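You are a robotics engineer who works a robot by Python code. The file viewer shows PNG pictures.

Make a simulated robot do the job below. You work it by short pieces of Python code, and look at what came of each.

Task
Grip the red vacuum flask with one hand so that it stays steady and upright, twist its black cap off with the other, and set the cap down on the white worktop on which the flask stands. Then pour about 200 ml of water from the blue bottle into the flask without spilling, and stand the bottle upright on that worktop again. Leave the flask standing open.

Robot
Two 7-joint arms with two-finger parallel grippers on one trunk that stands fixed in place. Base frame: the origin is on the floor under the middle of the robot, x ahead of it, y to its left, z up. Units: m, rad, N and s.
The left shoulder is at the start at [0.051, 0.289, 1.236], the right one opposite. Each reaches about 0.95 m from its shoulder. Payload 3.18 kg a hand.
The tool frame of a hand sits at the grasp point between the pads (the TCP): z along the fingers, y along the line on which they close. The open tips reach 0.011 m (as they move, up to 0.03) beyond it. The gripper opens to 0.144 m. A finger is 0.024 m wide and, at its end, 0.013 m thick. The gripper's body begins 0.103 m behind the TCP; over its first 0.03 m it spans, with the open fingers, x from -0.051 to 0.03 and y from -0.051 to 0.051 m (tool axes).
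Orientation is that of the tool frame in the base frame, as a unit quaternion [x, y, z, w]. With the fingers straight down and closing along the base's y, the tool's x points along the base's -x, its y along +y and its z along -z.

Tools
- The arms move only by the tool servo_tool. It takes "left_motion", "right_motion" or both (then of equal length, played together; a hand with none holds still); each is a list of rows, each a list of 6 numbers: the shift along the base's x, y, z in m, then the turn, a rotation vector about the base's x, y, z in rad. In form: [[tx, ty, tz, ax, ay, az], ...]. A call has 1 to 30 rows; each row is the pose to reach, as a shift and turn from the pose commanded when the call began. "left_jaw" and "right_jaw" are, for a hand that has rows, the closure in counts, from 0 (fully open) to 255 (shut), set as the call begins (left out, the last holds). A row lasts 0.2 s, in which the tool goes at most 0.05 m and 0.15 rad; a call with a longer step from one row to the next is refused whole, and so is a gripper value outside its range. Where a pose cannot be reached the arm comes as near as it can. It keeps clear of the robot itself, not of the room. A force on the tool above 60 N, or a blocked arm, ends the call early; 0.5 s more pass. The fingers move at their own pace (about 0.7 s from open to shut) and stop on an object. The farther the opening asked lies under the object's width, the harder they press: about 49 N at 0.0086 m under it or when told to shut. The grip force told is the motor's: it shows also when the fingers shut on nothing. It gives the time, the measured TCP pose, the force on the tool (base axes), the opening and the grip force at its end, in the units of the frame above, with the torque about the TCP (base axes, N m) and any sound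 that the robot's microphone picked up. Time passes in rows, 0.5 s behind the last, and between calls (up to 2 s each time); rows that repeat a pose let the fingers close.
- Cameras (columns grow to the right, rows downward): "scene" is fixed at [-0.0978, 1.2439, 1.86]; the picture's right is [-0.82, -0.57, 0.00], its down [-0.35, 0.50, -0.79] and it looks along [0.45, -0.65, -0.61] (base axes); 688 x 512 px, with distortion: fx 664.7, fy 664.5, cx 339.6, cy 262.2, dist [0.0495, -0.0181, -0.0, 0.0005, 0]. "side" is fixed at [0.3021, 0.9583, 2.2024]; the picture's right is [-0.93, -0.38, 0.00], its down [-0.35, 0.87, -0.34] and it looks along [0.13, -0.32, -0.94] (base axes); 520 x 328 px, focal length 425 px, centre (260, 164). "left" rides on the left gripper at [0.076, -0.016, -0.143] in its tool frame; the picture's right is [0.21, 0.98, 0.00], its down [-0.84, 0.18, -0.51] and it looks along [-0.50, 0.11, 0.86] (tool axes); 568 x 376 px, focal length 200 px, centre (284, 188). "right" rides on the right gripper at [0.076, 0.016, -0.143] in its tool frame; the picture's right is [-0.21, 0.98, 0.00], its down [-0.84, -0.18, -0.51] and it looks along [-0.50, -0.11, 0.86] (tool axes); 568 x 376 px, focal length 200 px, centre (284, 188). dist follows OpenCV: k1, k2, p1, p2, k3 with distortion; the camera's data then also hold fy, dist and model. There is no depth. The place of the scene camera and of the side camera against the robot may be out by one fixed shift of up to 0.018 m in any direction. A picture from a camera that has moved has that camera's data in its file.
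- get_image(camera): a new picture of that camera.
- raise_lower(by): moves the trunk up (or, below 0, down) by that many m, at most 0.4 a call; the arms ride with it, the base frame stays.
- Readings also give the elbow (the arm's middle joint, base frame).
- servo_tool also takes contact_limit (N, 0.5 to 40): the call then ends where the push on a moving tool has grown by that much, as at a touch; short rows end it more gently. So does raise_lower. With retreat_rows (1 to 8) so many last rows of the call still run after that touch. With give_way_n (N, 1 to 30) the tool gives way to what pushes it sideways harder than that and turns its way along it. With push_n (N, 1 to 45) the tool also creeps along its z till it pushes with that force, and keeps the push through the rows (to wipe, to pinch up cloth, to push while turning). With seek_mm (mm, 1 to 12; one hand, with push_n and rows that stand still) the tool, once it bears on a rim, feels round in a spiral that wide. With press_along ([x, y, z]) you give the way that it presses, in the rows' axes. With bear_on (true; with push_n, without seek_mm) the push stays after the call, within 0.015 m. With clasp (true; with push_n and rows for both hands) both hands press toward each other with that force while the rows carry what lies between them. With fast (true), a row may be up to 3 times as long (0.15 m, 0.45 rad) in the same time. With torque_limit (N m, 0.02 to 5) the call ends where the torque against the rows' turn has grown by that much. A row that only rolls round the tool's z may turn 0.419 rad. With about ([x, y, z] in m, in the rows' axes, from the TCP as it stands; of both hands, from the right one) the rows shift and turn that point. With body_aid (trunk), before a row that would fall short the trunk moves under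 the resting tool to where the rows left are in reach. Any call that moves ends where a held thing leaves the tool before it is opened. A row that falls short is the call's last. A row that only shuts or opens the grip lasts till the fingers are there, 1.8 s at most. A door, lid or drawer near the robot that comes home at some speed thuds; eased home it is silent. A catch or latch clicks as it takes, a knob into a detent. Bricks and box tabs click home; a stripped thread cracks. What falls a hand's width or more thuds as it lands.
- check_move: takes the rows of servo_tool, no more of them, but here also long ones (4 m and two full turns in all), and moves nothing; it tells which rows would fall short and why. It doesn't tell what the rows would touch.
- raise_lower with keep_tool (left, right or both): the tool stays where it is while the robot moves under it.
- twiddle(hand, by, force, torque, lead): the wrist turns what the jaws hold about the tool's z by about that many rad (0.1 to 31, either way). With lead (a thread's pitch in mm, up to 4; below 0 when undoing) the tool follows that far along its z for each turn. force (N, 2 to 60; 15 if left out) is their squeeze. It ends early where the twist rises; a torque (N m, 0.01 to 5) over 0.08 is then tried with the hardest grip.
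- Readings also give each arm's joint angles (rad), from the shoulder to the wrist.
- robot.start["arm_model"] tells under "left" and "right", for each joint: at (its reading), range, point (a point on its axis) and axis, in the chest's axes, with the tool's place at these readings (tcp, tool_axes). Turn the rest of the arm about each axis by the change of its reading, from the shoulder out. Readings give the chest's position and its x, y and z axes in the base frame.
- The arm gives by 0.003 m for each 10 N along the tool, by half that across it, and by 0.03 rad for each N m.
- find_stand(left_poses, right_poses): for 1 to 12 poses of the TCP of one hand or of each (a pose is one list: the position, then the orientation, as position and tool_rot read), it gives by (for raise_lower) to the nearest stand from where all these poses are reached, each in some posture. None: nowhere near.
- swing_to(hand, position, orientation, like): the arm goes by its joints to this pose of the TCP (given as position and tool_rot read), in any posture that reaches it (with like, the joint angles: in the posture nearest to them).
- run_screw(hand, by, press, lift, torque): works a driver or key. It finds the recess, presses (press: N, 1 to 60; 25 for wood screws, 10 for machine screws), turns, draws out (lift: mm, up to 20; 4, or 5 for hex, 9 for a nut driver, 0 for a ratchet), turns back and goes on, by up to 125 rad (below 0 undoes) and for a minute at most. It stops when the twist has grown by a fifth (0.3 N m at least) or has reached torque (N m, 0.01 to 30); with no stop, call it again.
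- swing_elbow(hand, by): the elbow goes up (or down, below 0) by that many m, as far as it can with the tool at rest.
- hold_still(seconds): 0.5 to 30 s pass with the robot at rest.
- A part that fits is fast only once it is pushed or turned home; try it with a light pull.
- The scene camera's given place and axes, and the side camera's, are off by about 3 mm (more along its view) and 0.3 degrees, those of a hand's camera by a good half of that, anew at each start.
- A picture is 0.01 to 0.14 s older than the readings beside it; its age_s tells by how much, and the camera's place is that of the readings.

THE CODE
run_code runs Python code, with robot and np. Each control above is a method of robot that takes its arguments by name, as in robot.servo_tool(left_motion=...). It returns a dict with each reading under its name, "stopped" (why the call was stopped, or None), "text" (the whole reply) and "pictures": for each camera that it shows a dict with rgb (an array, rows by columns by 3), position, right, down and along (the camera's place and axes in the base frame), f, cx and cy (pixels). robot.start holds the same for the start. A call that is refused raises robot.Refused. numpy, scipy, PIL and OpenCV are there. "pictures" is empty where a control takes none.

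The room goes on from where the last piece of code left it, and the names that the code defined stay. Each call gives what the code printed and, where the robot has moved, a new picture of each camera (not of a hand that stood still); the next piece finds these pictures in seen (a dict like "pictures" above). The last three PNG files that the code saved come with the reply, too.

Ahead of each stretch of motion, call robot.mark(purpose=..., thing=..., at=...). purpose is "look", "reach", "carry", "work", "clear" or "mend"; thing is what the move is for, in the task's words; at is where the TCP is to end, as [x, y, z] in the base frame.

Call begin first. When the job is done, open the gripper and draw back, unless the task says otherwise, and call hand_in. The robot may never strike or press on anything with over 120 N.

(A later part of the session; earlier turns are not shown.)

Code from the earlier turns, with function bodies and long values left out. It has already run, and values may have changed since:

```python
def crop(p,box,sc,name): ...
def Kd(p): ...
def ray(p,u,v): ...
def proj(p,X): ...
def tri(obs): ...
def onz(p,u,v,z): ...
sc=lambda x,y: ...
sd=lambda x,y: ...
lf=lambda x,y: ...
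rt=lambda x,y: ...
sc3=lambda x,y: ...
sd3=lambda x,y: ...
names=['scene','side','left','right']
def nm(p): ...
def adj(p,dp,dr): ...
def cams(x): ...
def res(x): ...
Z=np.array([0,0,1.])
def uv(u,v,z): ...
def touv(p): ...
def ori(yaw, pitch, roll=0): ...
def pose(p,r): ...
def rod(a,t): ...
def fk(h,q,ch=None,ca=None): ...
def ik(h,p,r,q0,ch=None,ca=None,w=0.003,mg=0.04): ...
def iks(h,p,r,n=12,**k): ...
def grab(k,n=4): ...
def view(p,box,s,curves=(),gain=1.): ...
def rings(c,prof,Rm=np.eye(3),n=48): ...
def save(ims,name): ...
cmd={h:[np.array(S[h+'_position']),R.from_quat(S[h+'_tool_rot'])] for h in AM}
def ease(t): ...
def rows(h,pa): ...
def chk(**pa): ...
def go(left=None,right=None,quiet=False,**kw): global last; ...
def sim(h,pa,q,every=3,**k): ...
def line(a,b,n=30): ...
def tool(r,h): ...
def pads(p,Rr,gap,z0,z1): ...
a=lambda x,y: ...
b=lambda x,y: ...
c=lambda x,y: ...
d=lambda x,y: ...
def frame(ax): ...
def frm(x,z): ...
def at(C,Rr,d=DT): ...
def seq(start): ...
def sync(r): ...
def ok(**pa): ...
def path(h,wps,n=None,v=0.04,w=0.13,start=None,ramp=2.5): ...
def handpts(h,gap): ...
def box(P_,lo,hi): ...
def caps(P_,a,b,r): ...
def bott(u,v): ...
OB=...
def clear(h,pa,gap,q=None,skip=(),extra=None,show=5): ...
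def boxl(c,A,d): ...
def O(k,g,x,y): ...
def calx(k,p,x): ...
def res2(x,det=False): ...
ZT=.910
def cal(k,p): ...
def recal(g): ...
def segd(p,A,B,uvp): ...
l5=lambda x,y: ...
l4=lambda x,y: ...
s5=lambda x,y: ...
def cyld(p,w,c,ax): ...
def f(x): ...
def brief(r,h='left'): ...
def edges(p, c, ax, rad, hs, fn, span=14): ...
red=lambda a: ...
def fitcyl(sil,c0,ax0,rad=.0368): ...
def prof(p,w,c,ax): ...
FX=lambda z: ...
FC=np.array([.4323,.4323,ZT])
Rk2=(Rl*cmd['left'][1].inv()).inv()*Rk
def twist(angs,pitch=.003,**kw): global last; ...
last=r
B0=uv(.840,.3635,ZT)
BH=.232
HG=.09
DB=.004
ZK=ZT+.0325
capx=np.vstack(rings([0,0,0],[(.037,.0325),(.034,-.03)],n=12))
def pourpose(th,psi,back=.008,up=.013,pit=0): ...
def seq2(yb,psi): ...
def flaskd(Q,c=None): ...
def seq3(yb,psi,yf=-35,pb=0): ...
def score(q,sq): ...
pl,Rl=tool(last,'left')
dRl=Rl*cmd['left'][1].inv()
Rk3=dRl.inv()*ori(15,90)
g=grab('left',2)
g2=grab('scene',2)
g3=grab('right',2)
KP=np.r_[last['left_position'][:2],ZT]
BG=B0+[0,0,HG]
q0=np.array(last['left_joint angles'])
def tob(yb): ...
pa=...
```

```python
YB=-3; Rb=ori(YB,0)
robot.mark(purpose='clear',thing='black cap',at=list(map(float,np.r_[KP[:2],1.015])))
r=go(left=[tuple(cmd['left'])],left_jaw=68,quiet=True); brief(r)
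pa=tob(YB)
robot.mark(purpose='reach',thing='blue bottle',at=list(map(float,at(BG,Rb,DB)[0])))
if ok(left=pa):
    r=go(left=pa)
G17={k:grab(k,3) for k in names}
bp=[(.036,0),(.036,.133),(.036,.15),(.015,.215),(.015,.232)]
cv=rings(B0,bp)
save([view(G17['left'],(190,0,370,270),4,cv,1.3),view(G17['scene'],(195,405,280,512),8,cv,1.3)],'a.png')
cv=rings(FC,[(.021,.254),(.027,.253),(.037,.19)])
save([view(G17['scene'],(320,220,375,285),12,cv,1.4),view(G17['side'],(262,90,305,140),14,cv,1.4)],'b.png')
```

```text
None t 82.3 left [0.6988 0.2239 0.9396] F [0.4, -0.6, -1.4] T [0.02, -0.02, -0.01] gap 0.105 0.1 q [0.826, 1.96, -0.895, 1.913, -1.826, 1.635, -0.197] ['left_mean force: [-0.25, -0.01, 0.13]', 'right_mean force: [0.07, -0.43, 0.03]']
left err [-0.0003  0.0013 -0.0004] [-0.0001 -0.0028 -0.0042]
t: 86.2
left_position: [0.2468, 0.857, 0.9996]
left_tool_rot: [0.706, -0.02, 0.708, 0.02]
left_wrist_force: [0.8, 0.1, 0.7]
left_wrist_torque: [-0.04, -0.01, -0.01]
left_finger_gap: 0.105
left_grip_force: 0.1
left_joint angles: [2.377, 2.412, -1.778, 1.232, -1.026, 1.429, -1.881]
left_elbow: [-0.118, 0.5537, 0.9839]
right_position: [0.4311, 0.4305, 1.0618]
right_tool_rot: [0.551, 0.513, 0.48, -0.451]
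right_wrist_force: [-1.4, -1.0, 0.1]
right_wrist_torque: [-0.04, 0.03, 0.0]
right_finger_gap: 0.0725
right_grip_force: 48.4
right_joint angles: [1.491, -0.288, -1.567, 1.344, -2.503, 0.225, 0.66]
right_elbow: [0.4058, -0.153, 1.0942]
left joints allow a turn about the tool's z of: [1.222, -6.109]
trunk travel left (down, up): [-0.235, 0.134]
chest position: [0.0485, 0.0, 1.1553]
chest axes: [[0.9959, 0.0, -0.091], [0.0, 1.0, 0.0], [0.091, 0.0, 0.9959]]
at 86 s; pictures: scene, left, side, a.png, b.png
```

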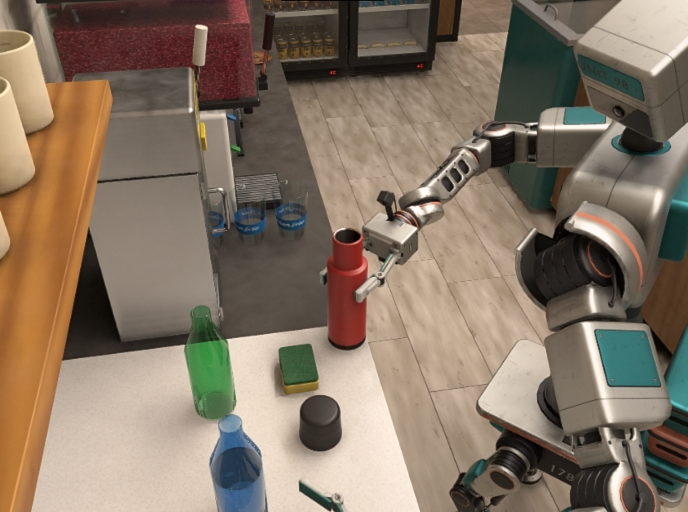

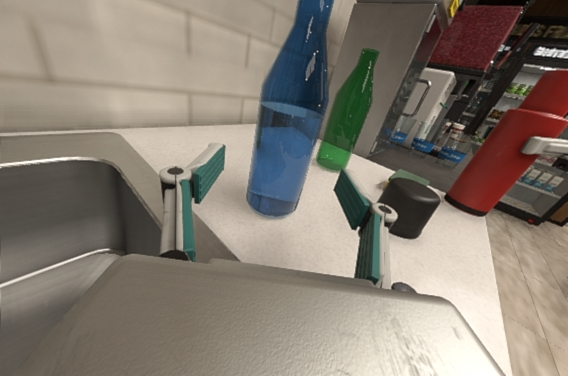

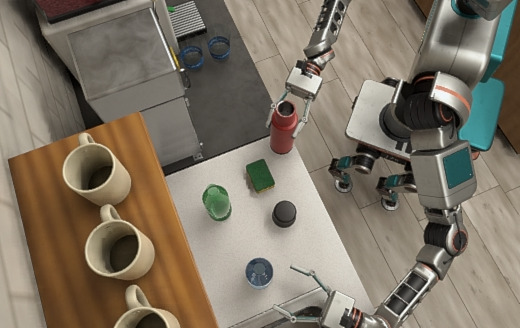

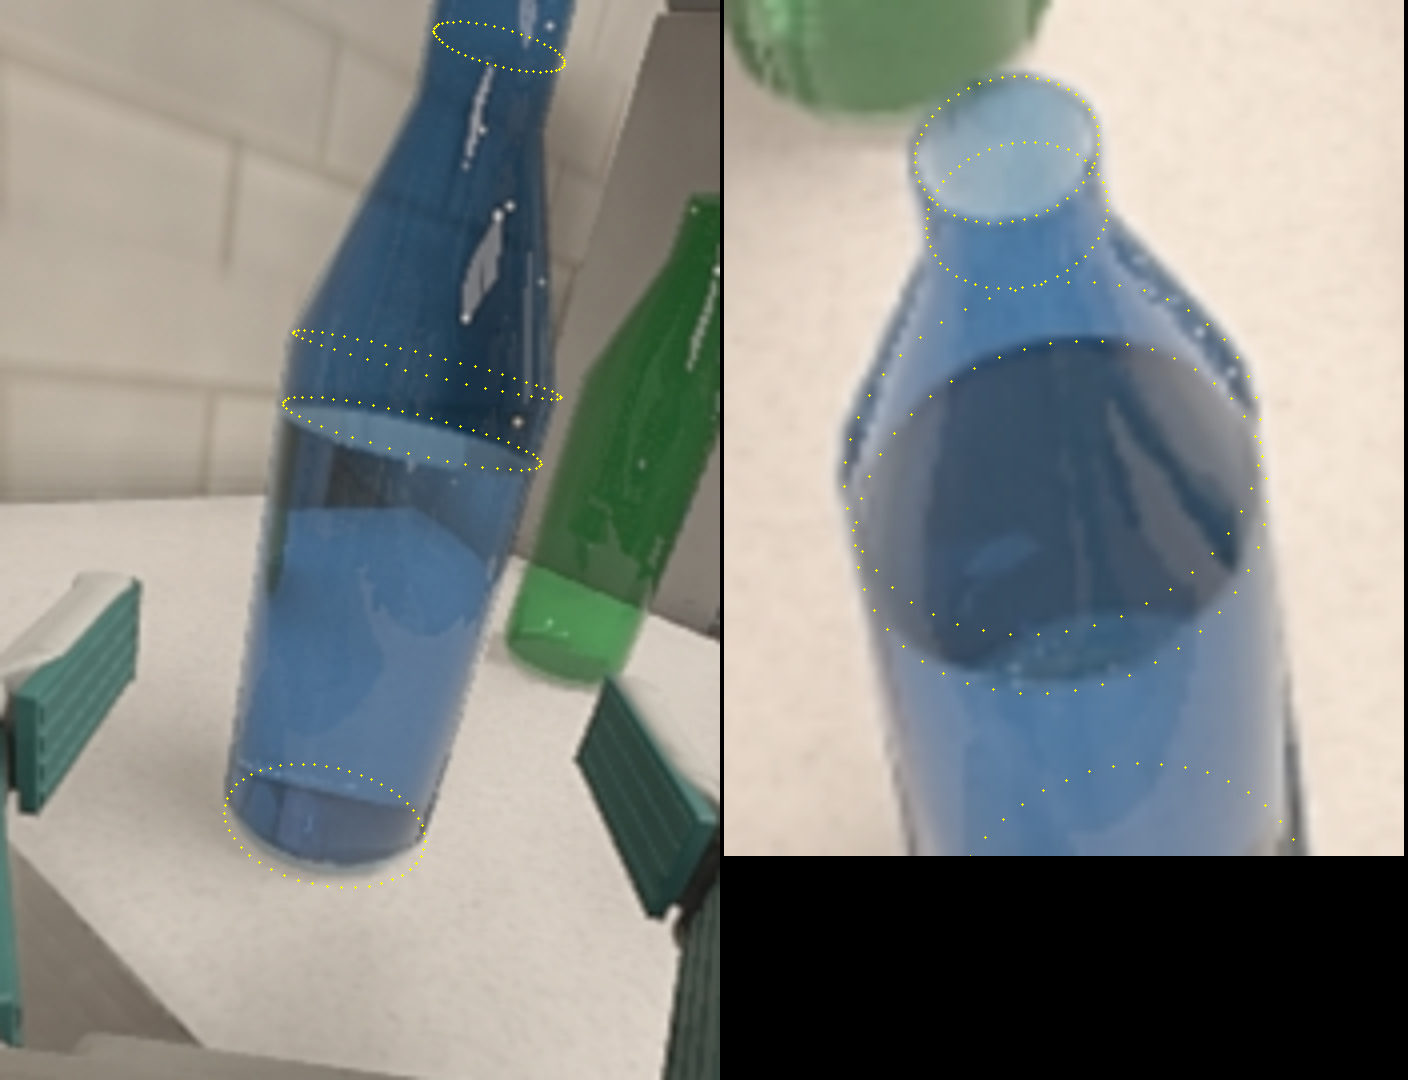

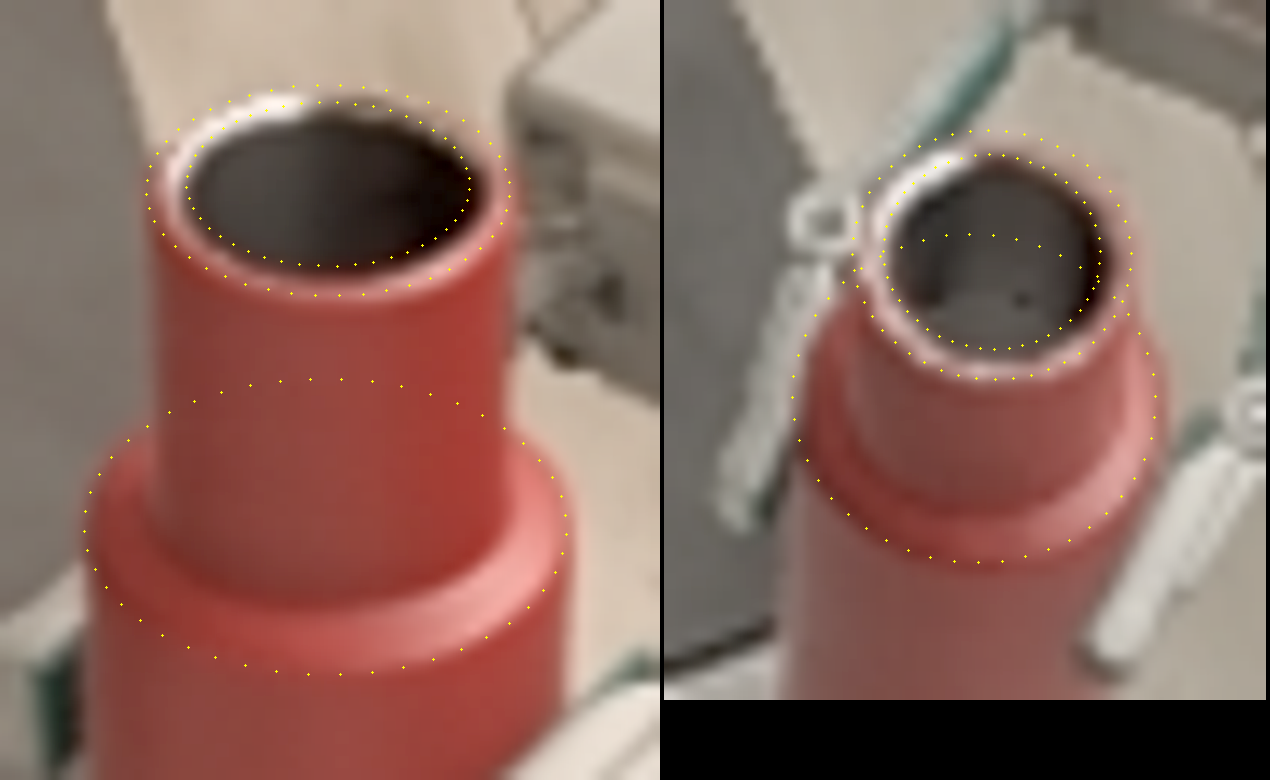

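```python
X,e=tri([(G17['scene'],320+336/12,220+195/12),(G17['side'],262+338/14,90+262/14)]); print('mouth',X,e)
print([prof(G17['left'],(190+w[0]/4,w[1]/4),B0,Z) for w in((420,100),(544,128),(289,345),(552,405),(265,520),(505,585),(228,780),(436,800),(290,410),(528,463))])
pa=path('left',[at(BG-[0,.0005,0],Rb,DB)],n=6)
r=go(left=pa,quiet=True); brief(r)
r=go(left=[tuple(cmd['left'])],left_jaw=143,quiet=True); brief(r); pgr=tool(r,'left')
ga=grab('left',2)
robot.mark(purpose='carry',thing='blue bottle',at=list(map(float,pourpose(62,-12,.016,.03)[0])))
if r['left_grip_force']>25:
    r=go(left=path('left',[(cmd['left'][0]+[0,0,.02],Rb)],n=4),quiet=True); brief(r)
    r=robot.hold_still(seconds=4); last=r; print(r['text'])
gb=grab('left',2); gs=grab('scene',2); gd=grab('side',2)
pl,Rl=tool(r,'left'); bp=[(.036,0),(.0345,.133),(.036,.147),(.0155,.203),(.0155,.232)]
def botr(r): 
    pl,Rl=tool(r,'left'); return rings(pl+Rl.apply([-HG,0,DB]),bp,Rl.as_matrix()[:,[1,2,0]],36)
save([view(ga,(180,0,420,290),3),view(gb,(180,0,420,290),3,botr(r))],'a.png')
save([view(gs,(190,395,280,512),7,botr(r)),view(gd,(235,245,290,300),12,botr(r))],'b.png')
```

```text
mouth [0.4299 0.4336 1.1635] [[0.1, 0.0], [-0.1, 0.0]]
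[(np.float64(0.2025), np.float64(0.0152)), (np.float64(0.2033), np.float64(0.0141)), (np.float64(0.1469), np.float64(0.0366)), (np.float64(0.1478), np.float64(0.0341)), (np.float64(0.1013), np.float64(0.0363)), (np.float64(0.0988), np.float64(0.0361)), (np.float64(0.0113), np.float64(0.0363)), (np.float64(0.0214), np.float64(0.035)), (np.float64(0.1315), np.float64(0.0339)), (np.float64(0.1325), np.float64(0.0324))]
None t 87.8 left [0.8387 0.3666 1.0007] F [0.0, 0.2, 0.4] T [-0.02, -0.01, 0.03] gap 0.105 0.0 q [2.485, 2.337, -1.911, 1.286, -1.005, 1.23, -1.778] []
None t 88.8 left [0.8384 0.3664 1.0007] F [0.3, 0.2, -0.3] T [-0.02, -0.03, -0.05] gap 0.0712 43.6 q [2.485, 2.337, -1.911, 1.286, -1.007, 1.23, -1.778] ['left_mean force: [0.16, -0.58, -0.29]', 'right_mean force: [-0.12, 0.39, 0.21]']
None t 90.0 left [0.8387 0.3683 1.019 ] F [-0.4, 0.9, -7.0] T [0.03, 0.02, 0.0] gap 0.0712 43.4 q [2.468, 2.327, -1.871, 1.314, -1.03, 1.222, -1.719] []
t: 94.0
left_position: [0.3325, 0.8536, 1.019]
left_tool_rot: [0.706, -0.018, 0.708, 0.019]
left_wrist_force: [0.2, 0.1, -7.1]
left_mean force: [-0.08, 0.0, -6.07]
left_wrist_torque: [-0.03, 0.04, -0.02]
left_finger_gap: 0.0712
left_grip_force: 42.9
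left_joint angles: [2.468, 2.327, -1.871, 1.314, -1.03, 1.222, -1.721]
left_elbow: [-0.0806, 0.5758, 0.9823]
right_position: [0.4313, 0.4308, 1.0618]
right_tool_rot: [0.552, 0.513, 0.48, -0.45]
right_wrist_force: [-0.4, -1.6, 1.2]
right_mean force: [-0.15, -0.22, 0.86]
right_wrist_torque: [0.02, 0.06, 0.0]
right_finger_gap: 0.0725
right_grip_force: 48.2
right_joint angles: [1.489, -0.288, -1.567, 1.344, -2.503, 0.223, 0.66]
right_elbow: [0.4058, -0.153, 1.0942]
trunk travel left (down, up): [-0.235, 0.134]
chest position: [0.0486, 0.0005, 1.1555]
chest axes: [[0.9959, 0.0, -0.0907], [0.0, 1.0, -0.0005], [0.0907, 0.0005, 0.9959]]
at 94 s; pictures: scene, left, side, a.png, b.png
```

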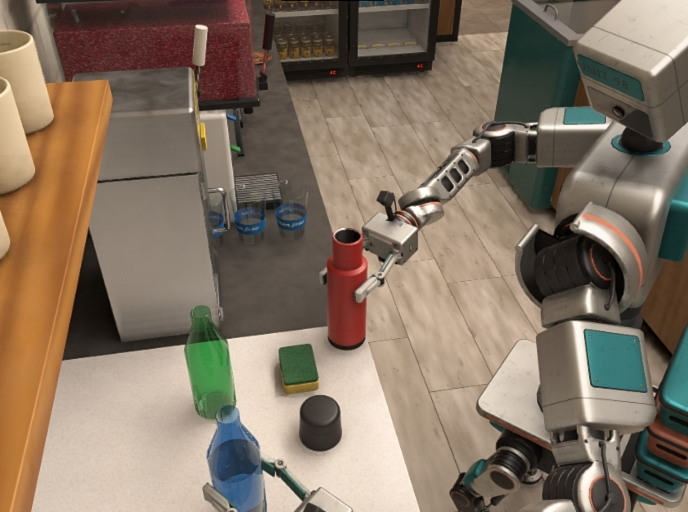

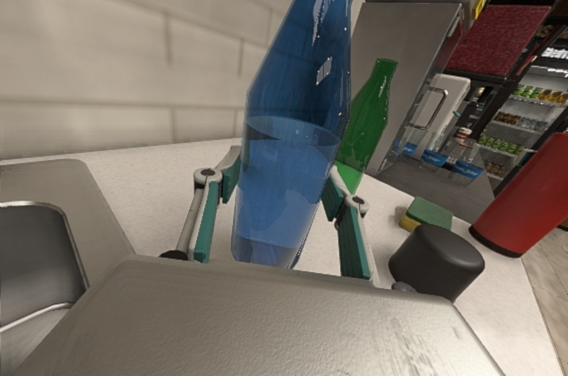

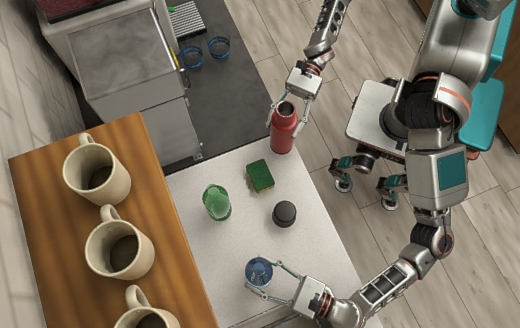

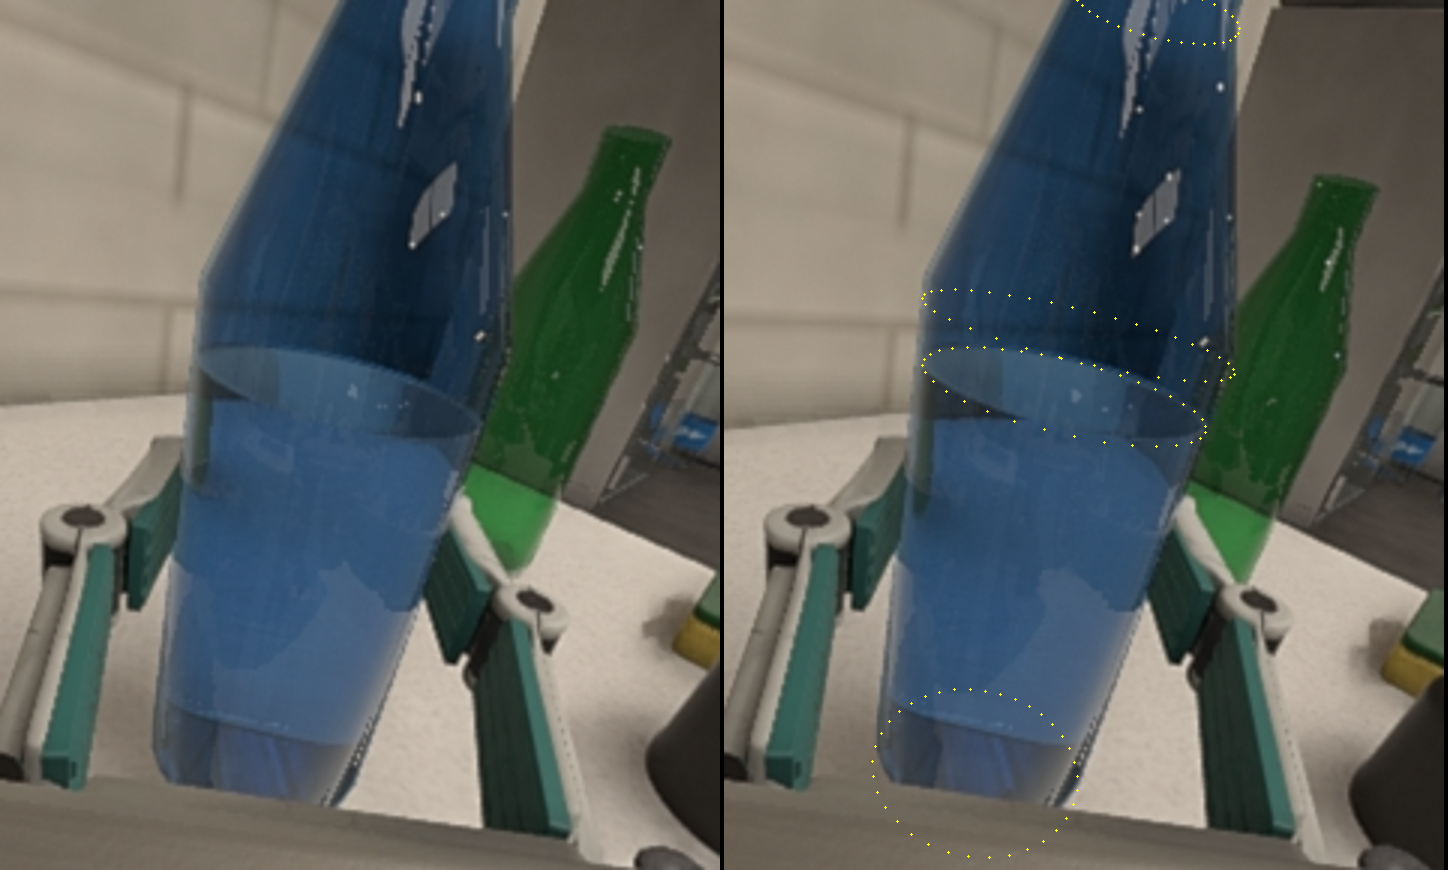

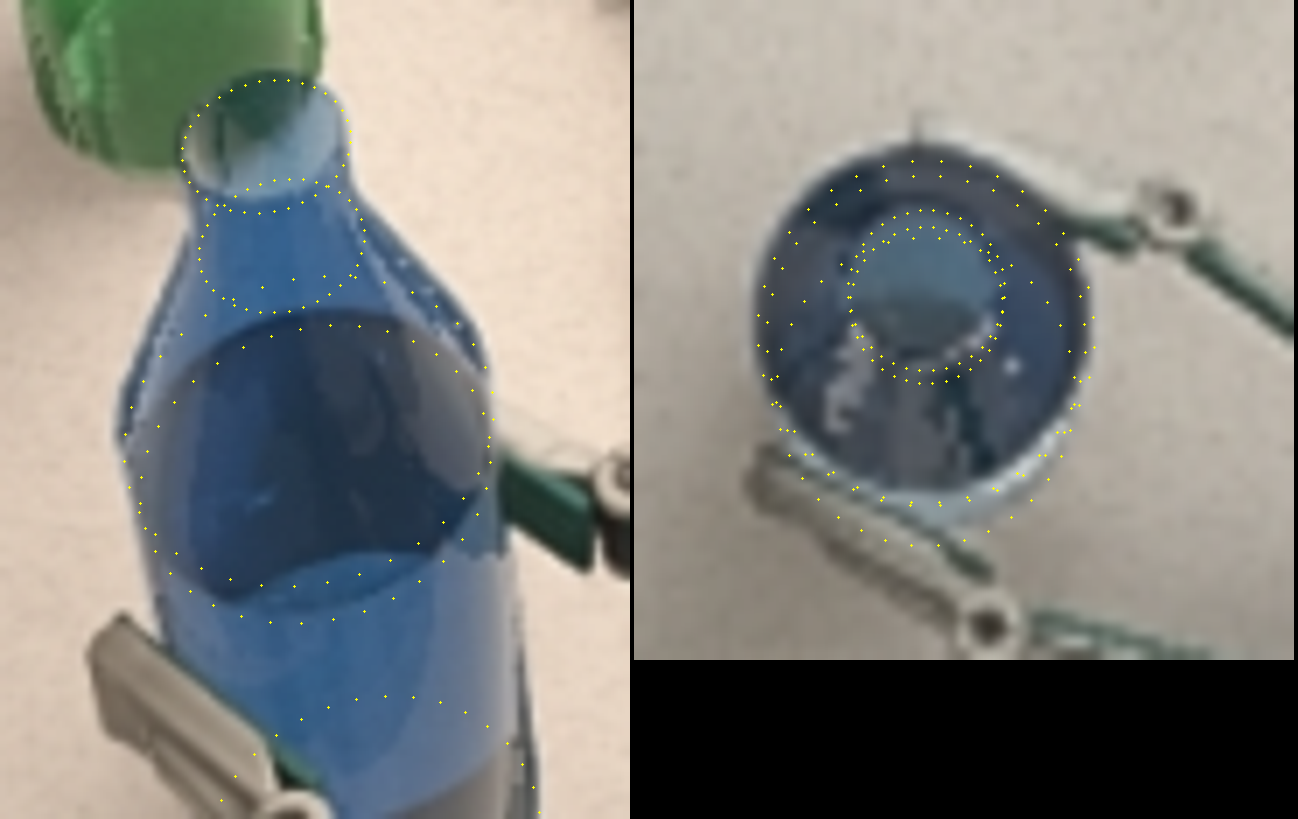

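```python
g_=np.mgrid[-.035:.035:.001,-.035:.035:.001,.002:.232:.001].reshape(3,-1).T+.0005
g_=g_[np.hypot(g_[:,0],g_[:,1])<np.interp(g_[:,2],[0,.149,.204,.232],[.0345,.0345,.0138,.0138])]
def kept(th,head=0):
    t=np.radians(th); return ((g_[:,2]-.232)*np.cos(t)-(g_[:,0]-.0138)*np.sin(t)<head).sum()/1000
V0=(g_[:,2]<.1335).sum()/1000; print(V0,len(g_)/1000,[(th,round(kept(th))) for th in(60,65,70,72,74,76,77,78,79,80,81,82,83,84,85,86,88,90)])
FC=np.array([.4305,.4333,ZT]); ZM=1.164; PSI=-10; RL=.0138
botx=np.vstack(rings([-HG,0,DB],[(.036,0),(.036,.05),(.036,.1),(.036,.149),(.026,.177),(.0207,.19),(.0155,.204),(.0155,.21),(.0155,.216),(.0155,.224),(.0155,.232)],np.eye(3)[:,[1,2,0]],16))
for th,up in((60,.026),(68,.016),(74,.013),(80,.012),(85,.011)):
    p,r_=pourpose(th,PSI,.008,up); Q=touv(p+r_.apply(botx)); print(th,up,'flask',flaskd(Q).min().round(4),'green',OB['green'](Q).min().round(3))
mid=at([.375,.70,1.115],ori(-7,0,22),DB)
pa=path('left',[at(BG+[.003,-.03,.05],Rb,DB),mid,pourpose(60,PSI,.012,.03)],n=20,ramp=4); clear('left',pa,.072,skip=('blue',),extra=botx)
if ok(left=pa):
    r=go(left=pa,left_jaw=150)
G18={k:grab(k,3) for k in names}
def show(G,r,nm_='a.png'):
    cv=botr(r)[3:]+rings(FC,[(.0215,.254)],n=24)
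    save([view(G['scene'],(295,195,385,300),7,cv,1.3),view(G['side'],(255,85,315,155),10,cv,1.3),view(G['right'],(150,0,330,120),3,cv,1.2)],nm_)
show(G18,r)
```

```text
487.32 670.8 [(60, 651), (65, 636), (70, 607), (72, 590), (74, 569), (76, 540), (77, 522), (78, 502), (79, 478), (80, 451), (81, 423), (82, 394), (83, 364), (84, 334), (85, 304), (86, 274), (88, 214), (90, 155)]
60 0.026 flask 0.0112 green 0.037
68 0.016 flask 0.0062 green 0.035
74 0.013 flask 0.0054 green 0.036
80 0.012 flask 0.0068 green 0.037
85 0.011 flask 0.0077 green 0.039
   0 [ 2.46  2.33 -1.87  1.33 -1.03  1.21 -1.7 ] [-0.09  0.57  0.98]
   5 [ 2.39  2.42 -1.77  1.69 -1.09  1.05 -1.56] [-0.12  0.55  0.98]
   10 [ 2.38  2.45 -1.77  2.02 -1.2   0.87 -1.57] [-0.12  0.54  0.98]
   15 [ 2.38  2.39 -1.86  2.21 -1.38  0.67 -1.63] [-0.11  0.56  0.99]
   19 [ 2.37  2.33 -1.91  2.26 -1.48  0.58 -1.63] [-0.1   0.57  1.  ]
  rows 20 ikerr 0.0000 jointmargin 0.11 {'white': (0.022, 0, 48), 'green': (0.028, 15, 53), 'flask': (0.017, 19, 144), 'cap': (0.048, 8, 63)}
left err [ 0.0015  0.0024 -0.001 ] [-0.0025 -0.0013 -0.0013]
t: 98.4
left_position: [0.4527, 0.5761, 1.134]
left_tool_rot: [0.579, -0.405, 0.642, -0.298]
left_wrist_force: [-0.2, -0.9, -5.6]
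left_wrist_torque: [-0.09, 0.05, -0.02]
left_finger_gap: 0.0712
left_grip_force: 43.0
left_joint angles: [2.365, 2.334, -1.908, 2.253, -1.466, 0.574, -1.646]
left_elbow: [-0.1011, 0.5713, 0.9967]
right_position: [0.4312, 0.4306, 1.0608]
right_tool_rot: [0.552, 0.513, 0.48, -0.45]
right_wrist_force: [-0.5, 1.0, 0.7]
right_wrist_torque: [0.04, 0.05, 0.03]
right_finger_gap: 0.0725
right_grip_force: 48.8
right_joint angles: [1.489, -0.288, -1.567, 1.344, -2.505, 0.225, 0.66]
right_elbow: [0.4036, -0.1552, 1.0956]
left joints allow a turn about the tool's z of: [1.222, -6.283]
trunk travel left (down, up): [-0.235, 0.134]
chest position: [0.0488, 0.0004, 1.1554]
chest axes: [[0.9958, 0.0, -0.091], [0.0, 1.0, -0.0004], [0.091, 0.0004, 0.9958]]
at 98 s; pictures: scene, left, side, a.png
```

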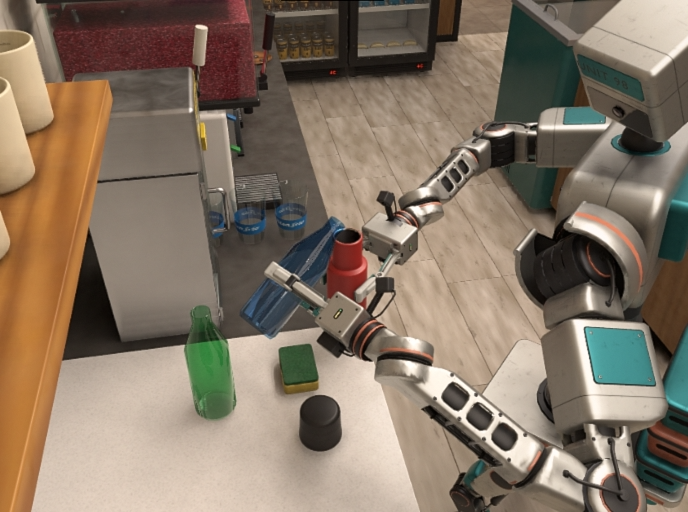

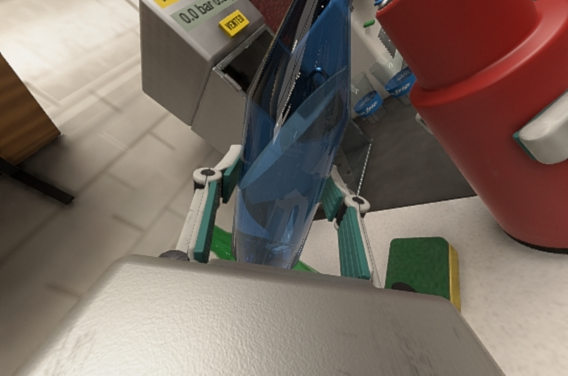

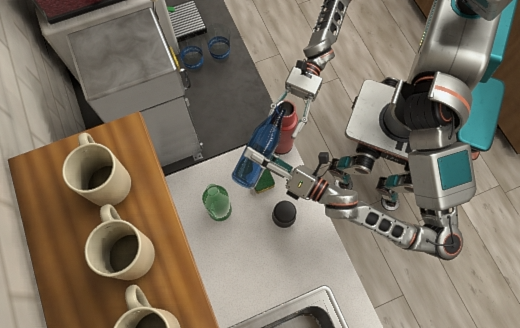

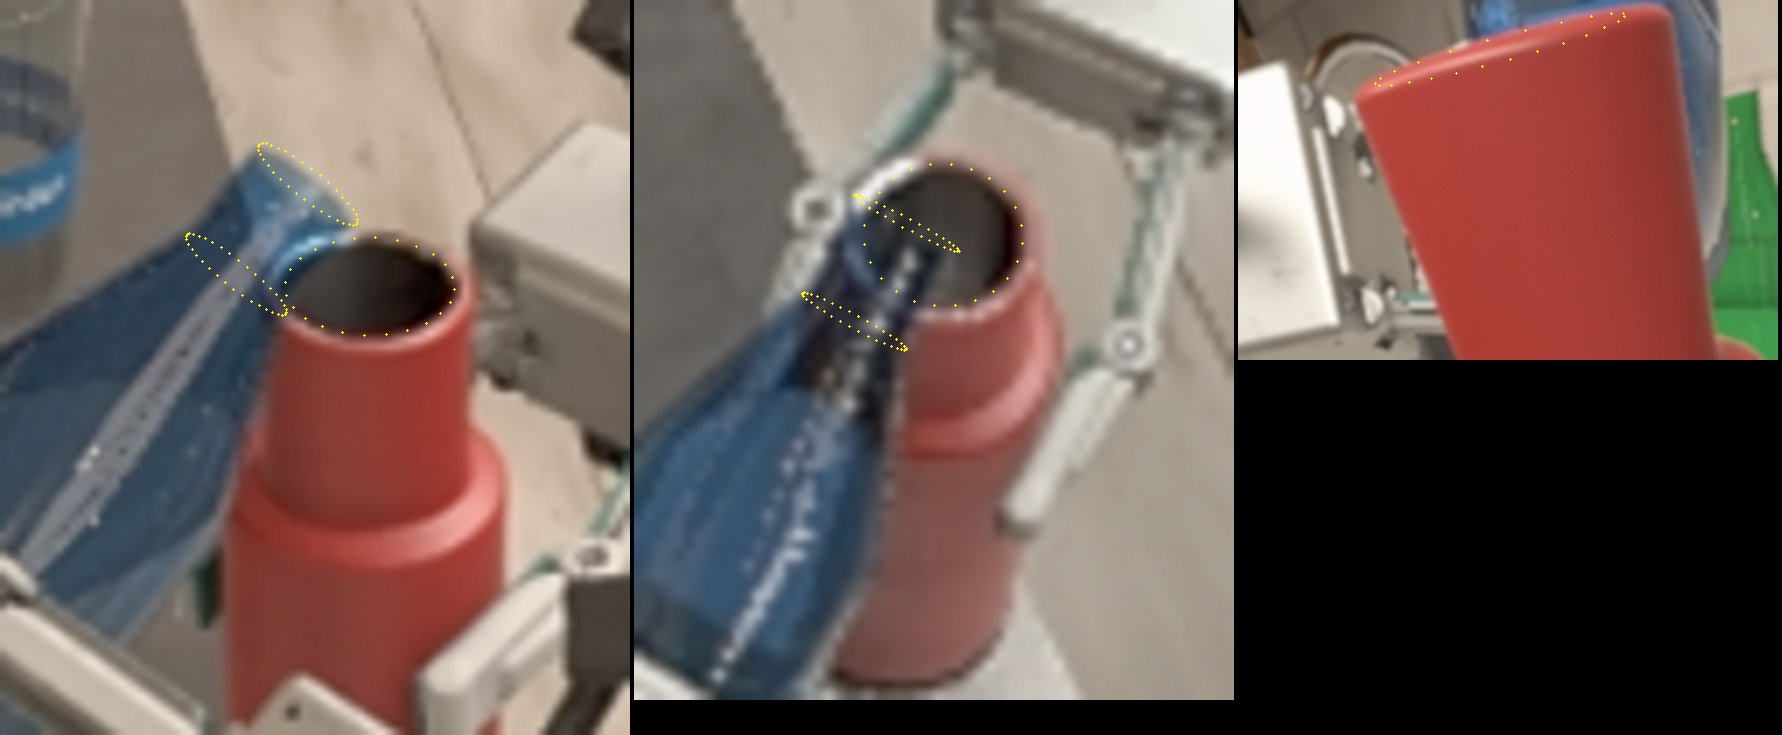

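```python
el=np.array(last['left_position'])-cmd['left'][0]
def pp(th,back=.006,up=None):
    up=np.interp(th,[60,68,76,85],[.03,.019,.0145,.0125]) if up is None else up
    p,r_=pourpose(th,PSI,back,up); return (p-el,r_)
def lipinfo(r):
    pl,Rl=tool(r,'left'); ax=Rl.apply([1,0,0]); m=pl+Rl.apply([BH-HG,0,DB]); dn=-(Z-ax*ax[2]); dn/=np.linalg.norm(dn)
    print('tilt %.2f'%np.degrees(np.arccos(ax[2])),'lip from mouth',m+RL*dn-FX(ZM))
robot.mark(purpose='work',thing='water from the blue bottle into the flask',at=list(map(float,pp(86)[0])))
pa=[pp(t) for t in(61,63.5,66.5,69.5,72,74,75.3,76)]
r=go(left=pa,quiet=True); brief(r); brief(r,'right')
r=robot.hold_still(seconds=3); last=r; brief(r); lipinfo(r)
G19={k:grab(k,2) for k in names}; show(G19,r)
save([view(G19['left'],(200,0,480,280),4,(),1.4)],'b.png')
```

```text
None t 100.3 left [0.7299 0.0897 1.1575] F [-0.1, 0.6, -6.6] T [-0.04, 0.03, 0.01] gap 0.0712 43.4 q [2.367, 2.299, -1.843, 2.244, -1.492, 0.621, -1.866] []
None t 100.3 right [ 0.6094 -0.0004  1.0608] F [-0.8, -0.5, 1.1] T [0.0, 0.07, 0.01] gap 0.0725 48.5 q [1.489, -0.288, -1.567, 1.344, -2.505, 0.225, 0.66] []
None t 103.5 left [0.7299 0.0897 1.1573] F [-1.0, 0.7, -6.4] T [-0.05, 0.07, -0.04] gap 0.0712 43.6 q [2.367, 2.299, -1.843, 2.244, -1.492, 0.623, -1.866] ['left_mean force: [0.01, -0.08, -6.33]', 'right_mean force: [-0.07, 0.14, 1.32]']
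tilt 75.87 lip from mouth [0.0011 0.0067 0.0146]
at 104 s; pictures: scene, left, side, a.png, b.png
```

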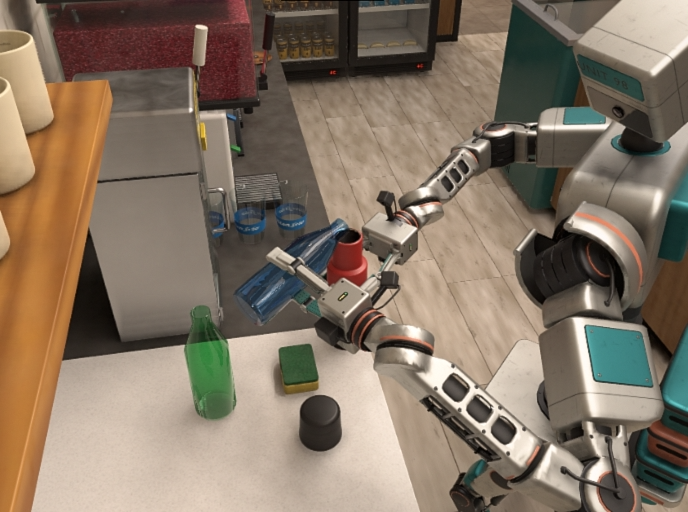

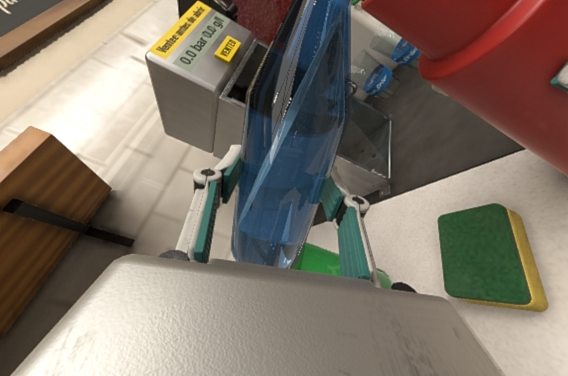

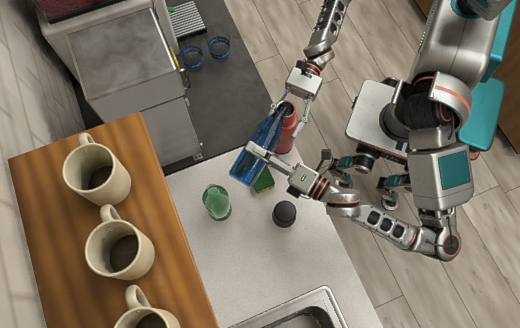

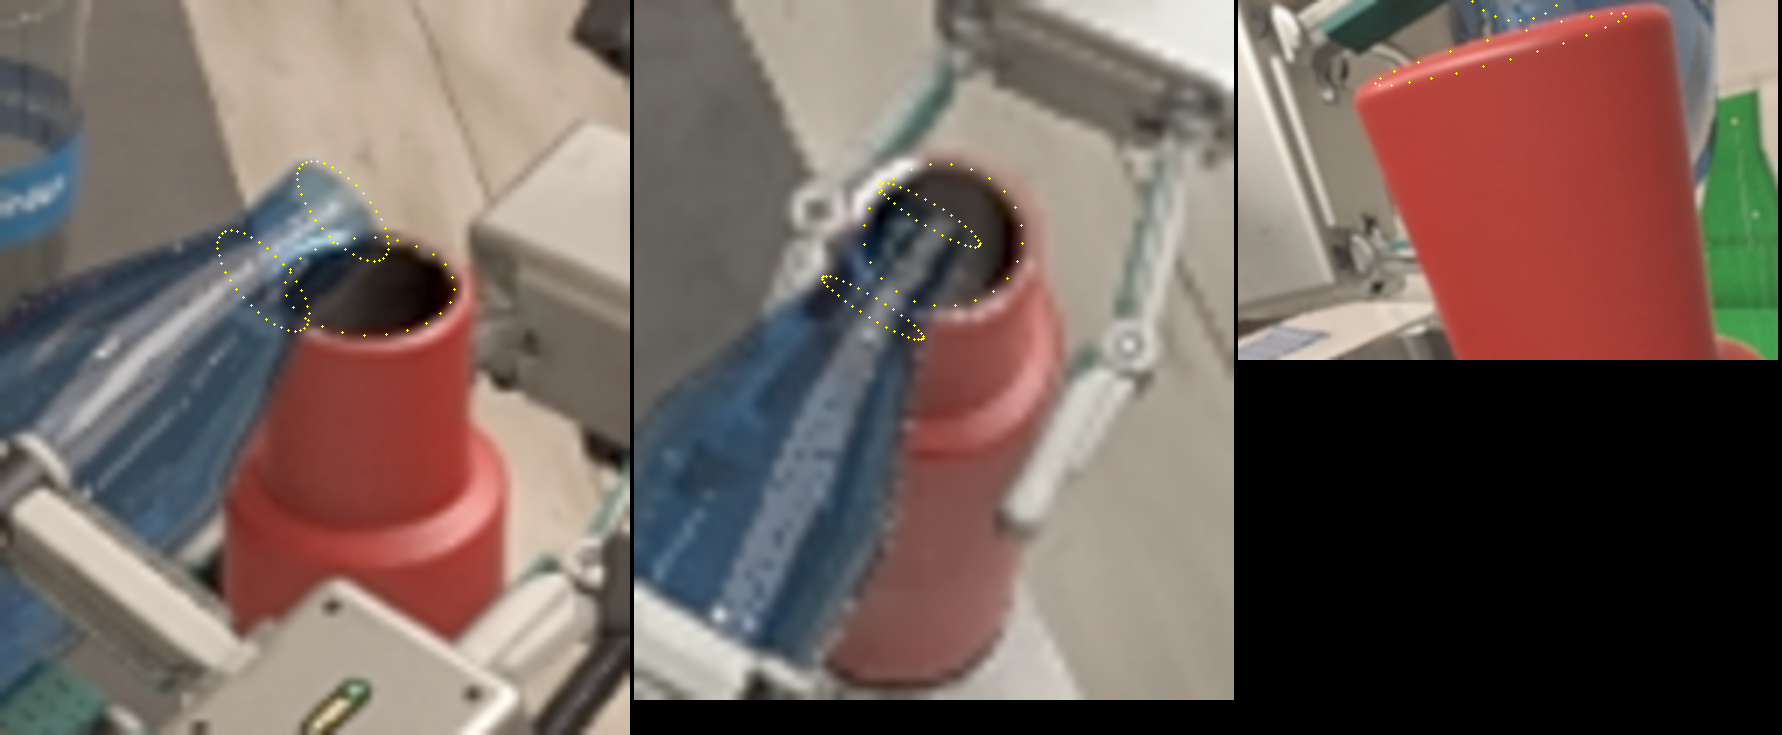

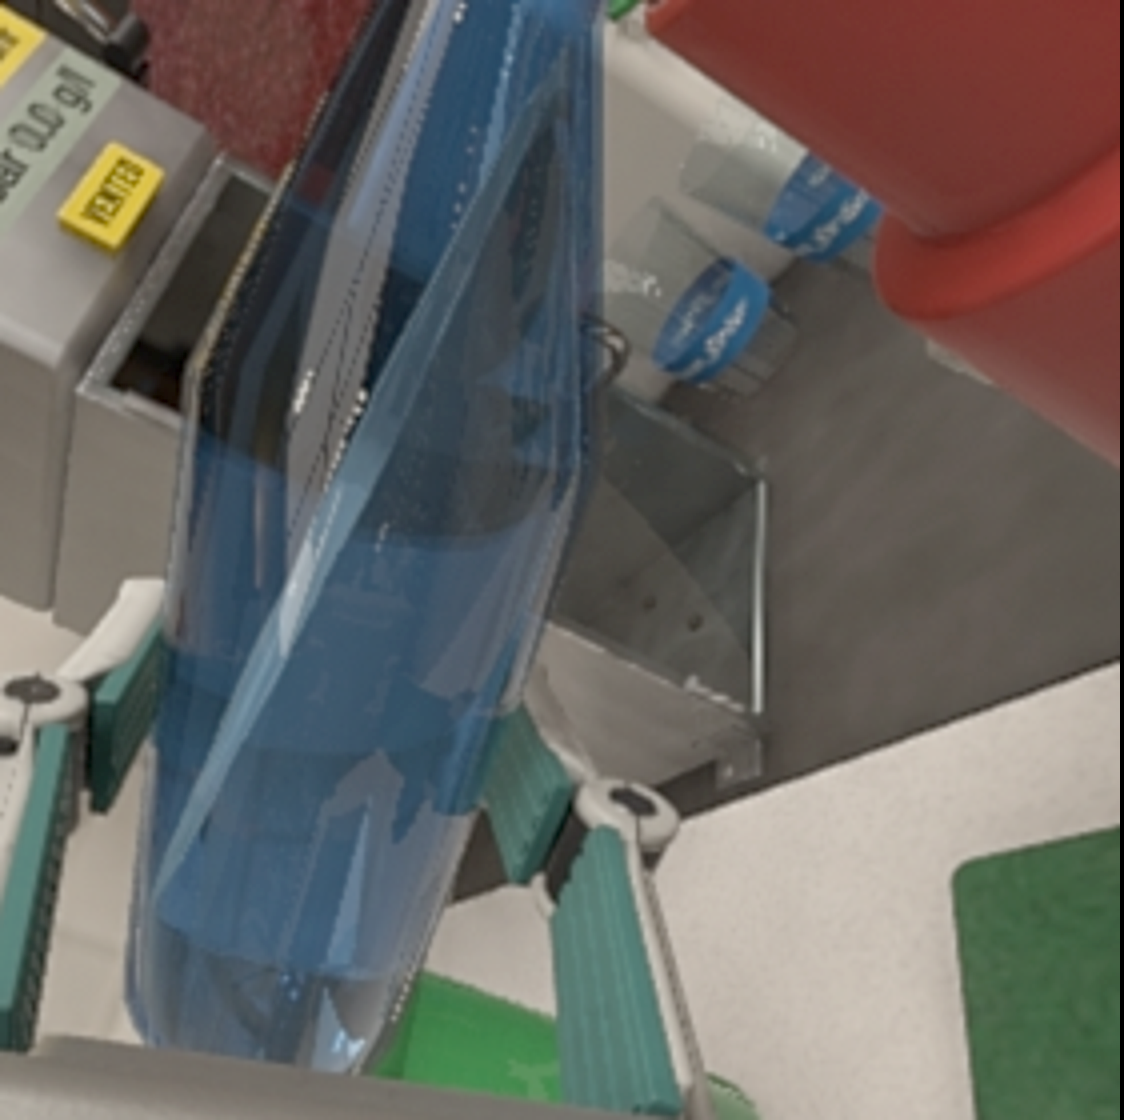

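```python
def surf(r,vol):
    pl,Rl=tool(r,'left'); M=Rl.as_matrix()[:,[1,2,0]]; c=pl+Rl.apply([-HG,0,DB]); zz=g_@M[2]; lev=np.partition(zz,int(vol*1000))[int(vol*1000)]
    o=[]
    for h in np.arange(.004,.232,.006):
        rr=np.interp(h,[0,.149,.204,.232],[.0345,.0345,.0138,.0138]); k=(lev-h*M[2,2])/(rr*np.hypot(*M[2,:2]))
        if abs(k)<1:
            a0=np.arctan2(M[2,1],M[2,0])
            for s in(-1,1): a_=a0+s*np.arccos(k); o.append(c+M@[rr*np.cos(a_),rr*np.sin(a_),h])
    return [np.array(o)]
r76=last
pa=[pp(t,.007) for t in np.r_[76.6,77.5,78.3,np.linspace(79,83,12)]]
r=go(left=pa,quiet=True); brief(r); lipinfo(r)
G20={k:grab(k,1) for k in names}; show(G20,r); r20=r
r=robot.hold_still(seconds=2); last=r; brief(r)
G21={k:grab(k,1) for k in names}; show(G21,r,'b.png')
save([view(G19['left'],(220,0,370,280),4,surf(r76,487),1.4),view(G20['left'],(220,0,370,280),4,surf(r20,450),1.4),view(G21['left'],(220,0,370,280),4,surf(r,400),1.4)],'c.png')
```

```text
None t 107.1 left [0.7311 0.0916 1.1738] F [-0.1, 0.4, -6.2] T [0.01, 0.03, 0.0] gap 0.0712 43.4 q [2.356, 2.272, -1.798, 2.236, -1.494, 0.641, -1.963] []
tilt 83.15 lip from mouth [0.0002 0.0074 0.013 ]
None t 111.3 left [0.7314 0.0918 1.1742] F [0.0, -0.3, -5.6] T [0.0, 0.04, 0.02] gap 0.0712 43.5 q [2.356, 2.271, -1.798, 2.236, -1.494, 0.641, -1.963] ['left_mean force: [0.1, -0.15, -5.22]', 'right_mean force: [-0.16, 0.29, 1.03]']
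at 113 s; pictures: scene, left, side, a.png, b.png, c.png
```

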